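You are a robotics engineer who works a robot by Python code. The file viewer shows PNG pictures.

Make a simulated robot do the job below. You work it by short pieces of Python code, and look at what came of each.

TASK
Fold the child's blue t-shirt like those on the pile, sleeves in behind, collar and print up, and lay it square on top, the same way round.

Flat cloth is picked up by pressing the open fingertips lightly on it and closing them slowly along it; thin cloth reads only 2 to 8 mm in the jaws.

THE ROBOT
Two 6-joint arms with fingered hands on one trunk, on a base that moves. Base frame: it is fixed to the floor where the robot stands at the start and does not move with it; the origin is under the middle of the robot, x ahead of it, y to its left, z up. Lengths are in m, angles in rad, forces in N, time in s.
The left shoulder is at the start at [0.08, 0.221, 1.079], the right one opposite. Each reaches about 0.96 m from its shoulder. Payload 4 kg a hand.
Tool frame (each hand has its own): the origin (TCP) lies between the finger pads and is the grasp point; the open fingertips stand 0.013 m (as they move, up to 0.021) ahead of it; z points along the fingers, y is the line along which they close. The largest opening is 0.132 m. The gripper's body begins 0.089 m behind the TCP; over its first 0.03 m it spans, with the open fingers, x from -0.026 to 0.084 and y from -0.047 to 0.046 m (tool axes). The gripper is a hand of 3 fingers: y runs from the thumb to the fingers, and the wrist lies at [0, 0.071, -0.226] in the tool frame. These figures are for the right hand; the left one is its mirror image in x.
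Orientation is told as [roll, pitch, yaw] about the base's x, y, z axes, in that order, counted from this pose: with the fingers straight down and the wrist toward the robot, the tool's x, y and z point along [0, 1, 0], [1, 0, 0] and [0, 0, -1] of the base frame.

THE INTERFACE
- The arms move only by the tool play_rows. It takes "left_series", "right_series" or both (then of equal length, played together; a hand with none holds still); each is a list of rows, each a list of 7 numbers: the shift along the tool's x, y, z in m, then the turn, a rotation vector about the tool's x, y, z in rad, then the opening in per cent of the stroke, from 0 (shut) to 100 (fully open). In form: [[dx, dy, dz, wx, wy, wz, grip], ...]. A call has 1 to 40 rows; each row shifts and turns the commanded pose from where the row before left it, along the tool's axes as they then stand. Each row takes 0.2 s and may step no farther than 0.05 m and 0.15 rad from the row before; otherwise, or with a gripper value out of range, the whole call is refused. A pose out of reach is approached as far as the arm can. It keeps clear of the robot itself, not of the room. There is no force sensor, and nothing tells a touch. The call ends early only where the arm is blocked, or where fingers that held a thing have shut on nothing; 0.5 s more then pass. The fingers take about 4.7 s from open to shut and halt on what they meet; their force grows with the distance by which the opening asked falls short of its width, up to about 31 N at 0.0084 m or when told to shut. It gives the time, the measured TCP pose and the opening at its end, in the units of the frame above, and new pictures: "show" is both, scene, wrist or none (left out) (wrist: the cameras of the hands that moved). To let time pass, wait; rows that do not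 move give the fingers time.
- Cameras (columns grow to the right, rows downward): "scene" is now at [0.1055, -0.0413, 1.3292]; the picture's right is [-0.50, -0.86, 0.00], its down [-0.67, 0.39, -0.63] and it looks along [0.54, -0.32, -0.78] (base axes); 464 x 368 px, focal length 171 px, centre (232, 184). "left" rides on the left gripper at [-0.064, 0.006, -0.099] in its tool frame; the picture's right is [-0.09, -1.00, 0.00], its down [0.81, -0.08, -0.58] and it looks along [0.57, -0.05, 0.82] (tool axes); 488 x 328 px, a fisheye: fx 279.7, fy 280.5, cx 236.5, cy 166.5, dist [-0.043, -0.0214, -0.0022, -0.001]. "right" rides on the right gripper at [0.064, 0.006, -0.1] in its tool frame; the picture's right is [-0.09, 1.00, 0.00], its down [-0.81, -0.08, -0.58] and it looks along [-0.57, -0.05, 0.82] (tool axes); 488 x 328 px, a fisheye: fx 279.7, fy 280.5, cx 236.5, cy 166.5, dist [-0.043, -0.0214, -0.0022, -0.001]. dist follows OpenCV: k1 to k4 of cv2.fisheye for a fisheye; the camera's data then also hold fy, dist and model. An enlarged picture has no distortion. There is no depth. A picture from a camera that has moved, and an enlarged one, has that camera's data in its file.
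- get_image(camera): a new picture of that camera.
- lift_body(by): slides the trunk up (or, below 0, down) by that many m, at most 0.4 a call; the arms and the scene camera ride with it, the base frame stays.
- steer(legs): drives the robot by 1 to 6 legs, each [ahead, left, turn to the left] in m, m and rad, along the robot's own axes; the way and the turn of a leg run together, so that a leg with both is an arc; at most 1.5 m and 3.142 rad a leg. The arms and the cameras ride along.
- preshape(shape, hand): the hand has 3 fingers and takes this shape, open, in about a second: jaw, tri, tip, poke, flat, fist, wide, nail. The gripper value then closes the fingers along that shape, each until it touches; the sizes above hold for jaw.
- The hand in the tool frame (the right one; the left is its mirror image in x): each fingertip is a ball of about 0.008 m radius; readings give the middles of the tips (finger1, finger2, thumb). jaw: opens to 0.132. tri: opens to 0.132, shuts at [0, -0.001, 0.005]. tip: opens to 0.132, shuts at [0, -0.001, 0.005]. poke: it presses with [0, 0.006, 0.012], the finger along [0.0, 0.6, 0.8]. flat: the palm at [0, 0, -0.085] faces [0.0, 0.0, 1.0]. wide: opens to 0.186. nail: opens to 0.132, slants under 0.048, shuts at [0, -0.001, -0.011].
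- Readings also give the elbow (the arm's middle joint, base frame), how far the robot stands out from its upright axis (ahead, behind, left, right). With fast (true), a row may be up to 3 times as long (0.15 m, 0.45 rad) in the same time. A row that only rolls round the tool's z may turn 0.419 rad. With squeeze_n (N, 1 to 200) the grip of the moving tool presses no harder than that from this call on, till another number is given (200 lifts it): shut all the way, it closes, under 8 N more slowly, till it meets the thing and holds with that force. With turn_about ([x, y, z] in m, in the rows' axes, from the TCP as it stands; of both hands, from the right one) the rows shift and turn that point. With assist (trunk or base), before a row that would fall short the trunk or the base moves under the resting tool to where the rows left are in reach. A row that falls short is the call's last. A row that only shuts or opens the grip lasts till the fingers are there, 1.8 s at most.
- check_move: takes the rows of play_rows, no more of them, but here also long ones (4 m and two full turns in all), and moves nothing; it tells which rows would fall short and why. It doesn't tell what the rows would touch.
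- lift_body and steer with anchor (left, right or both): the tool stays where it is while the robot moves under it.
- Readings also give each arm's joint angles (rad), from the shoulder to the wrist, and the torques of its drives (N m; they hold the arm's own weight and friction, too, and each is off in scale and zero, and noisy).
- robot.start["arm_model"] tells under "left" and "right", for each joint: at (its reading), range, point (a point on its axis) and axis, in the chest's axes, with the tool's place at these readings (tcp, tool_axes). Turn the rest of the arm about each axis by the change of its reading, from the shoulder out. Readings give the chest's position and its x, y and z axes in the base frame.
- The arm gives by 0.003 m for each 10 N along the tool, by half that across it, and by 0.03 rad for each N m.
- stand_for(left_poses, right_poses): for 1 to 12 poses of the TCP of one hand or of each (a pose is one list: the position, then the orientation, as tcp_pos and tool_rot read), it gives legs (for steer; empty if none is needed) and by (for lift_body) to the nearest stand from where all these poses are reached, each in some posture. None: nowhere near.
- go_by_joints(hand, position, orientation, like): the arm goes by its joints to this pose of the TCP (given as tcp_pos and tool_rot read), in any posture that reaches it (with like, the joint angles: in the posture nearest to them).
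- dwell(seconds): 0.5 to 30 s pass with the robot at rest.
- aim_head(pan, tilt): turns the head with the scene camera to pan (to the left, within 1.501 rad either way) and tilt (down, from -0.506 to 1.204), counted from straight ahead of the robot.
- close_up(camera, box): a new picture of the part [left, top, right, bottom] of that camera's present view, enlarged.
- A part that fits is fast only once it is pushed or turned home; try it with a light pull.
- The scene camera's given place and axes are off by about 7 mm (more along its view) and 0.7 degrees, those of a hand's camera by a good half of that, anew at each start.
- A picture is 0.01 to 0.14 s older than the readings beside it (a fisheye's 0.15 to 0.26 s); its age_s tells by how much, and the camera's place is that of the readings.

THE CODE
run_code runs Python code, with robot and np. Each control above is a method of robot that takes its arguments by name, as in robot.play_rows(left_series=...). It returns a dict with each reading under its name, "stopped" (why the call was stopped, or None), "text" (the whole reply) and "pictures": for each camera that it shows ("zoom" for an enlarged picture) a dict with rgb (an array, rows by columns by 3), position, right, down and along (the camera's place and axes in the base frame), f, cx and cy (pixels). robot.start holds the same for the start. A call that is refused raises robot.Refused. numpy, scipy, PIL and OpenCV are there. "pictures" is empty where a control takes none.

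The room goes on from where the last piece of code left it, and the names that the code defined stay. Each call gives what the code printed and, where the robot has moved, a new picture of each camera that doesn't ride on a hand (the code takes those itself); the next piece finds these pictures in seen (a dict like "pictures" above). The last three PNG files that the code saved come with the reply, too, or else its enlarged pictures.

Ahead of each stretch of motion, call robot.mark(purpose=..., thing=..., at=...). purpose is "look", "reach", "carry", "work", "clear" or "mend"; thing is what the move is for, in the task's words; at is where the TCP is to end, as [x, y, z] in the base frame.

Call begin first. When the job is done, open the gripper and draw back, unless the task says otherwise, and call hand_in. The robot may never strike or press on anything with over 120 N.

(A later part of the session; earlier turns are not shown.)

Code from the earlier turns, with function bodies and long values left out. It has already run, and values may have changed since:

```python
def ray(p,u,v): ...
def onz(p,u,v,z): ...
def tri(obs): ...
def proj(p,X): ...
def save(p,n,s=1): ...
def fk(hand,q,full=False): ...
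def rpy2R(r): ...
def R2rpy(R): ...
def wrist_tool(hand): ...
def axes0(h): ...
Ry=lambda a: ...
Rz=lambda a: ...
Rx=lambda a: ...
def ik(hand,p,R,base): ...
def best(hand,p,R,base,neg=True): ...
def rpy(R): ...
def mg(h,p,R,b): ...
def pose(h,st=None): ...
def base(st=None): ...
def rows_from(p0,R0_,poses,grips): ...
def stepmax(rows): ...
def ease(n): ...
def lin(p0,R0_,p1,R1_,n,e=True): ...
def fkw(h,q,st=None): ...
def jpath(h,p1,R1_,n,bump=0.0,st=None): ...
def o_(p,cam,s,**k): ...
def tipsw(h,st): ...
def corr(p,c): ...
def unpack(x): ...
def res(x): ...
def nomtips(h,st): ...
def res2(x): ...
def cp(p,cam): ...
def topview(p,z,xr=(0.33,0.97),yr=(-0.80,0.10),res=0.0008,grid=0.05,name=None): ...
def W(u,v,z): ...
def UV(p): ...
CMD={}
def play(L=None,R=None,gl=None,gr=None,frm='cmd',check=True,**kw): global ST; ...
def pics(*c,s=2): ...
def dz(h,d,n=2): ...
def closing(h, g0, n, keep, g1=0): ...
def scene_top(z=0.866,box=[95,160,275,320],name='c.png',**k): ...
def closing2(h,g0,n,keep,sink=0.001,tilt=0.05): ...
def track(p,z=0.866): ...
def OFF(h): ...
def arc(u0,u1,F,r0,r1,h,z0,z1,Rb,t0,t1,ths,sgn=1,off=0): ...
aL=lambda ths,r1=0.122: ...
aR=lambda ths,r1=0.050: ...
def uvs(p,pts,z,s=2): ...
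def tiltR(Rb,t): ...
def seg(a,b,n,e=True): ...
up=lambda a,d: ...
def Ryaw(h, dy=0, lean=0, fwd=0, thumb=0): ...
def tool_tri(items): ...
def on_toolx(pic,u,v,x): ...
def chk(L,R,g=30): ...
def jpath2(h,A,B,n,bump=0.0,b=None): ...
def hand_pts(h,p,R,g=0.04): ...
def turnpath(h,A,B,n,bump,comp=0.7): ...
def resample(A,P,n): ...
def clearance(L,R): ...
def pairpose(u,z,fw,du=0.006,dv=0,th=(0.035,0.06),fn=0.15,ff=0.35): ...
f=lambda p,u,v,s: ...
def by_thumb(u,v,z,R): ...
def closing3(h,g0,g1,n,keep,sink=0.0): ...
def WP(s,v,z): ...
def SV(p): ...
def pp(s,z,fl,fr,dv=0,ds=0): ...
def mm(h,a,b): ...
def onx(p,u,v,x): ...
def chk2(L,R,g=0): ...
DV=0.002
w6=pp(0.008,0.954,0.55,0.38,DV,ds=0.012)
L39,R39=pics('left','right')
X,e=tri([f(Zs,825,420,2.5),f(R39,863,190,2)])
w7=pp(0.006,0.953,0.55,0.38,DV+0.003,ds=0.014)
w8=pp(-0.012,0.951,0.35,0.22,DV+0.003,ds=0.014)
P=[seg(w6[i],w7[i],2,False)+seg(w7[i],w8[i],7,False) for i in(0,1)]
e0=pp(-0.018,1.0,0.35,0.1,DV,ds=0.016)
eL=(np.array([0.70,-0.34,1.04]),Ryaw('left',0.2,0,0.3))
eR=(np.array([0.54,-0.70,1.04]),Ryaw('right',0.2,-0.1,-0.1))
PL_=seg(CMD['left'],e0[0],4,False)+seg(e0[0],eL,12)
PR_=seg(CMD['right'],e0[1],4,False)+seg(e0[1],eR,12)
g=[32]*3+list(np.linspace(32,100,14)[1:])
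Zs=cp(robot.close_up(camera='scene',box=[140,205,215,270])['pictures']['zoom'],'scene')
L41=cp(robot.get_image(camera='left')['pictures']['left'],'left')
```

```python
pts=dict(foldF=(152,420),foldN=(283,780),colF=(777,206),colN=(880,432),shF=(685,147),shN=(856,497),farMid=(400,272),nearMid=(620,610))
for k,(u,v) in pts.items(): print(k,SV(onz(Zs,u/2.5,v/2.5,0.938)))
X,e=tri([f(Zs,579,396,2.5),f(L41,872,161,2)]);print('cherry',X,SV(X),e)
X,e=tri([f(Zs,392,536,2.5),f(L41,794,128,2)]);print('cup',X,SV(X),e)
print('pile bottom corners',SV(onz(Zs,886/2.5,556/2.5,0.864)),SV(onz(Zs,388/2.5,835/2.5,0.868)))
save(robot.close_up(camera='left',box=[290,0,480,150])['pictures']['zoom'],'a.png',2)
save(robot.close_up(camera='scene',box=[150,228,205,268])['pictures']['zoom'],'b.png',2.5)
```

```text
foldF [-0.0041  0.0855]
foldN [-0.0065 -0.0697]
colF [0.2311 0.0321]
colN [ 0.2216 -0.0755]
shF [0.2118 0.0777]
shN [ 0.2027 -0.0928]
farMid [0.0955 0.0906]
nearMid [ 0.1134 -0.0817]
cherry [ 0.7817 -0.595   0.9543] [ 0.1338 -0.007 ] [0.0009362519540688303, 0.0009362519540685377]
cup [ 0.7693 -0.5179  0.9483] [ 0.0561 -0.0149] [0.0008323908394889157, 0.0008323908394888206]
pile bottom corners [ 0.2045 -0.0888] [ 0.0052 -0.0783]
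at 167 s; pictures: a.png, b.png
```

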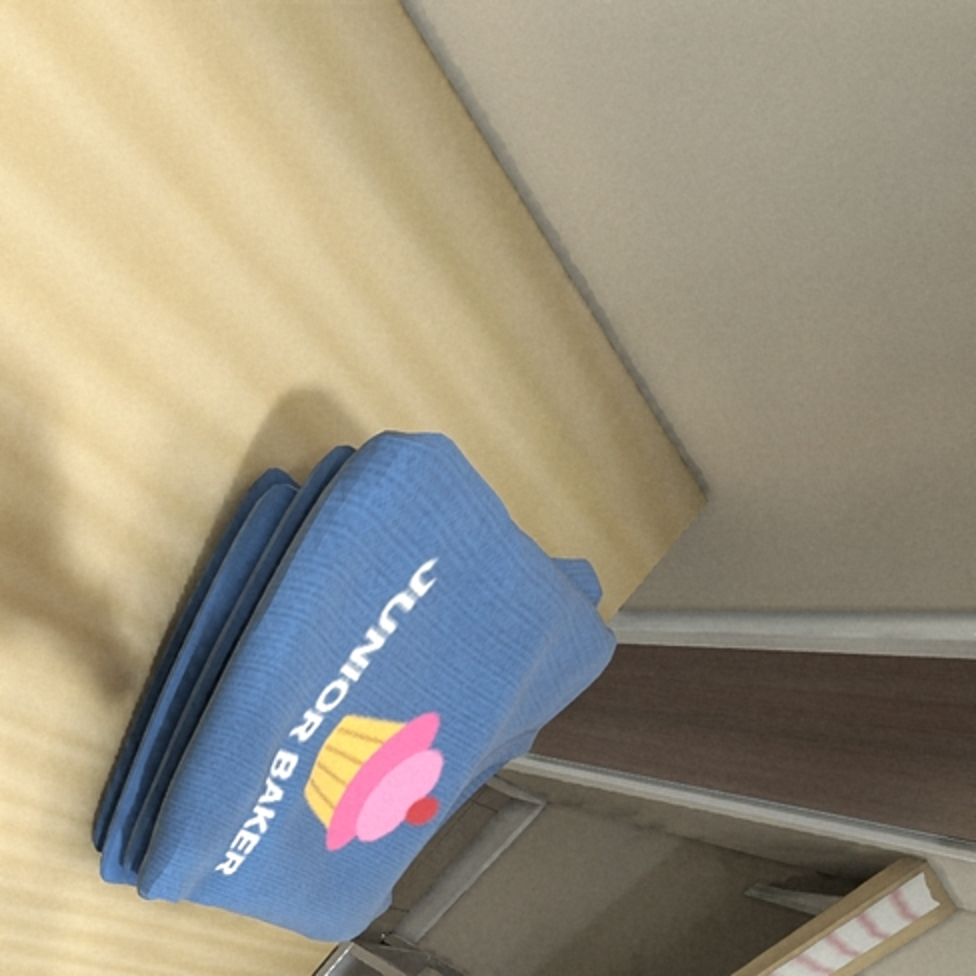

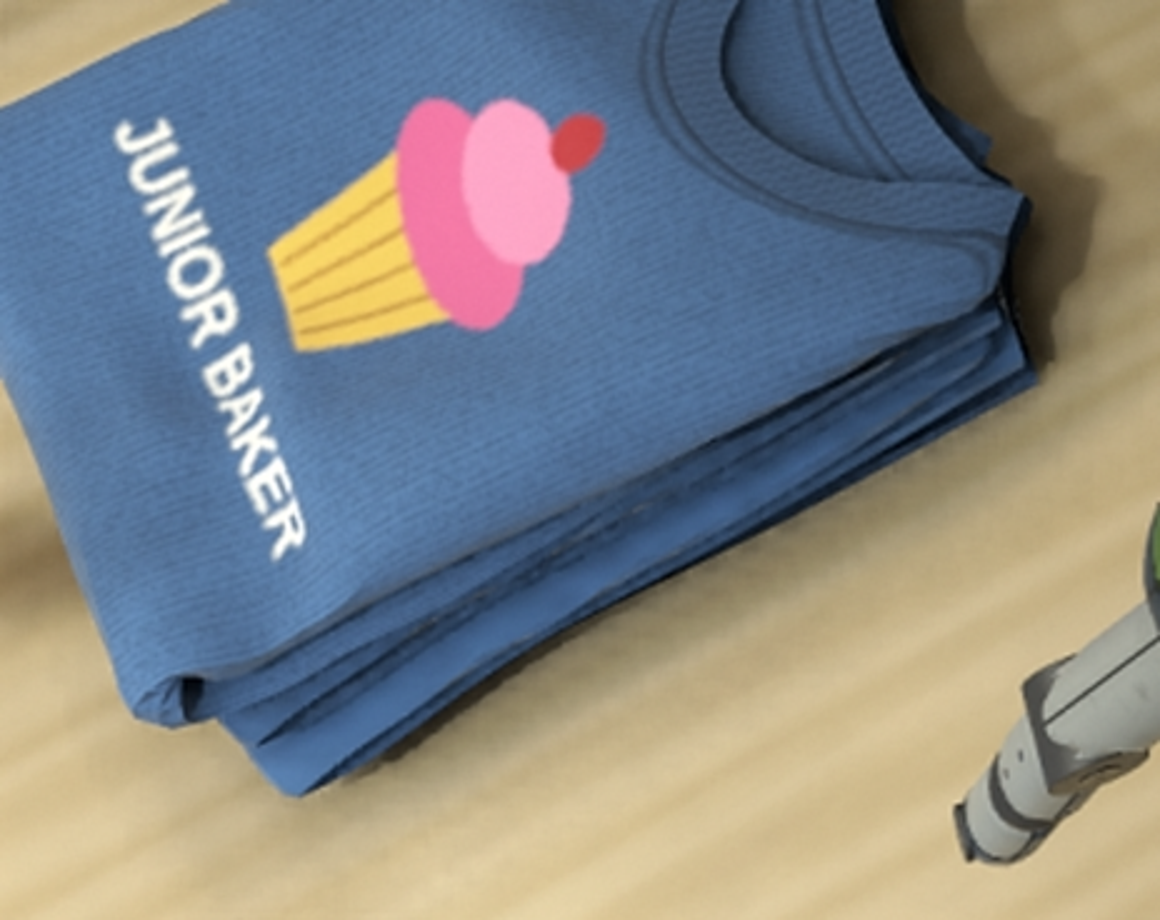

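Request:
hand_in()

```text
Handed in.
```

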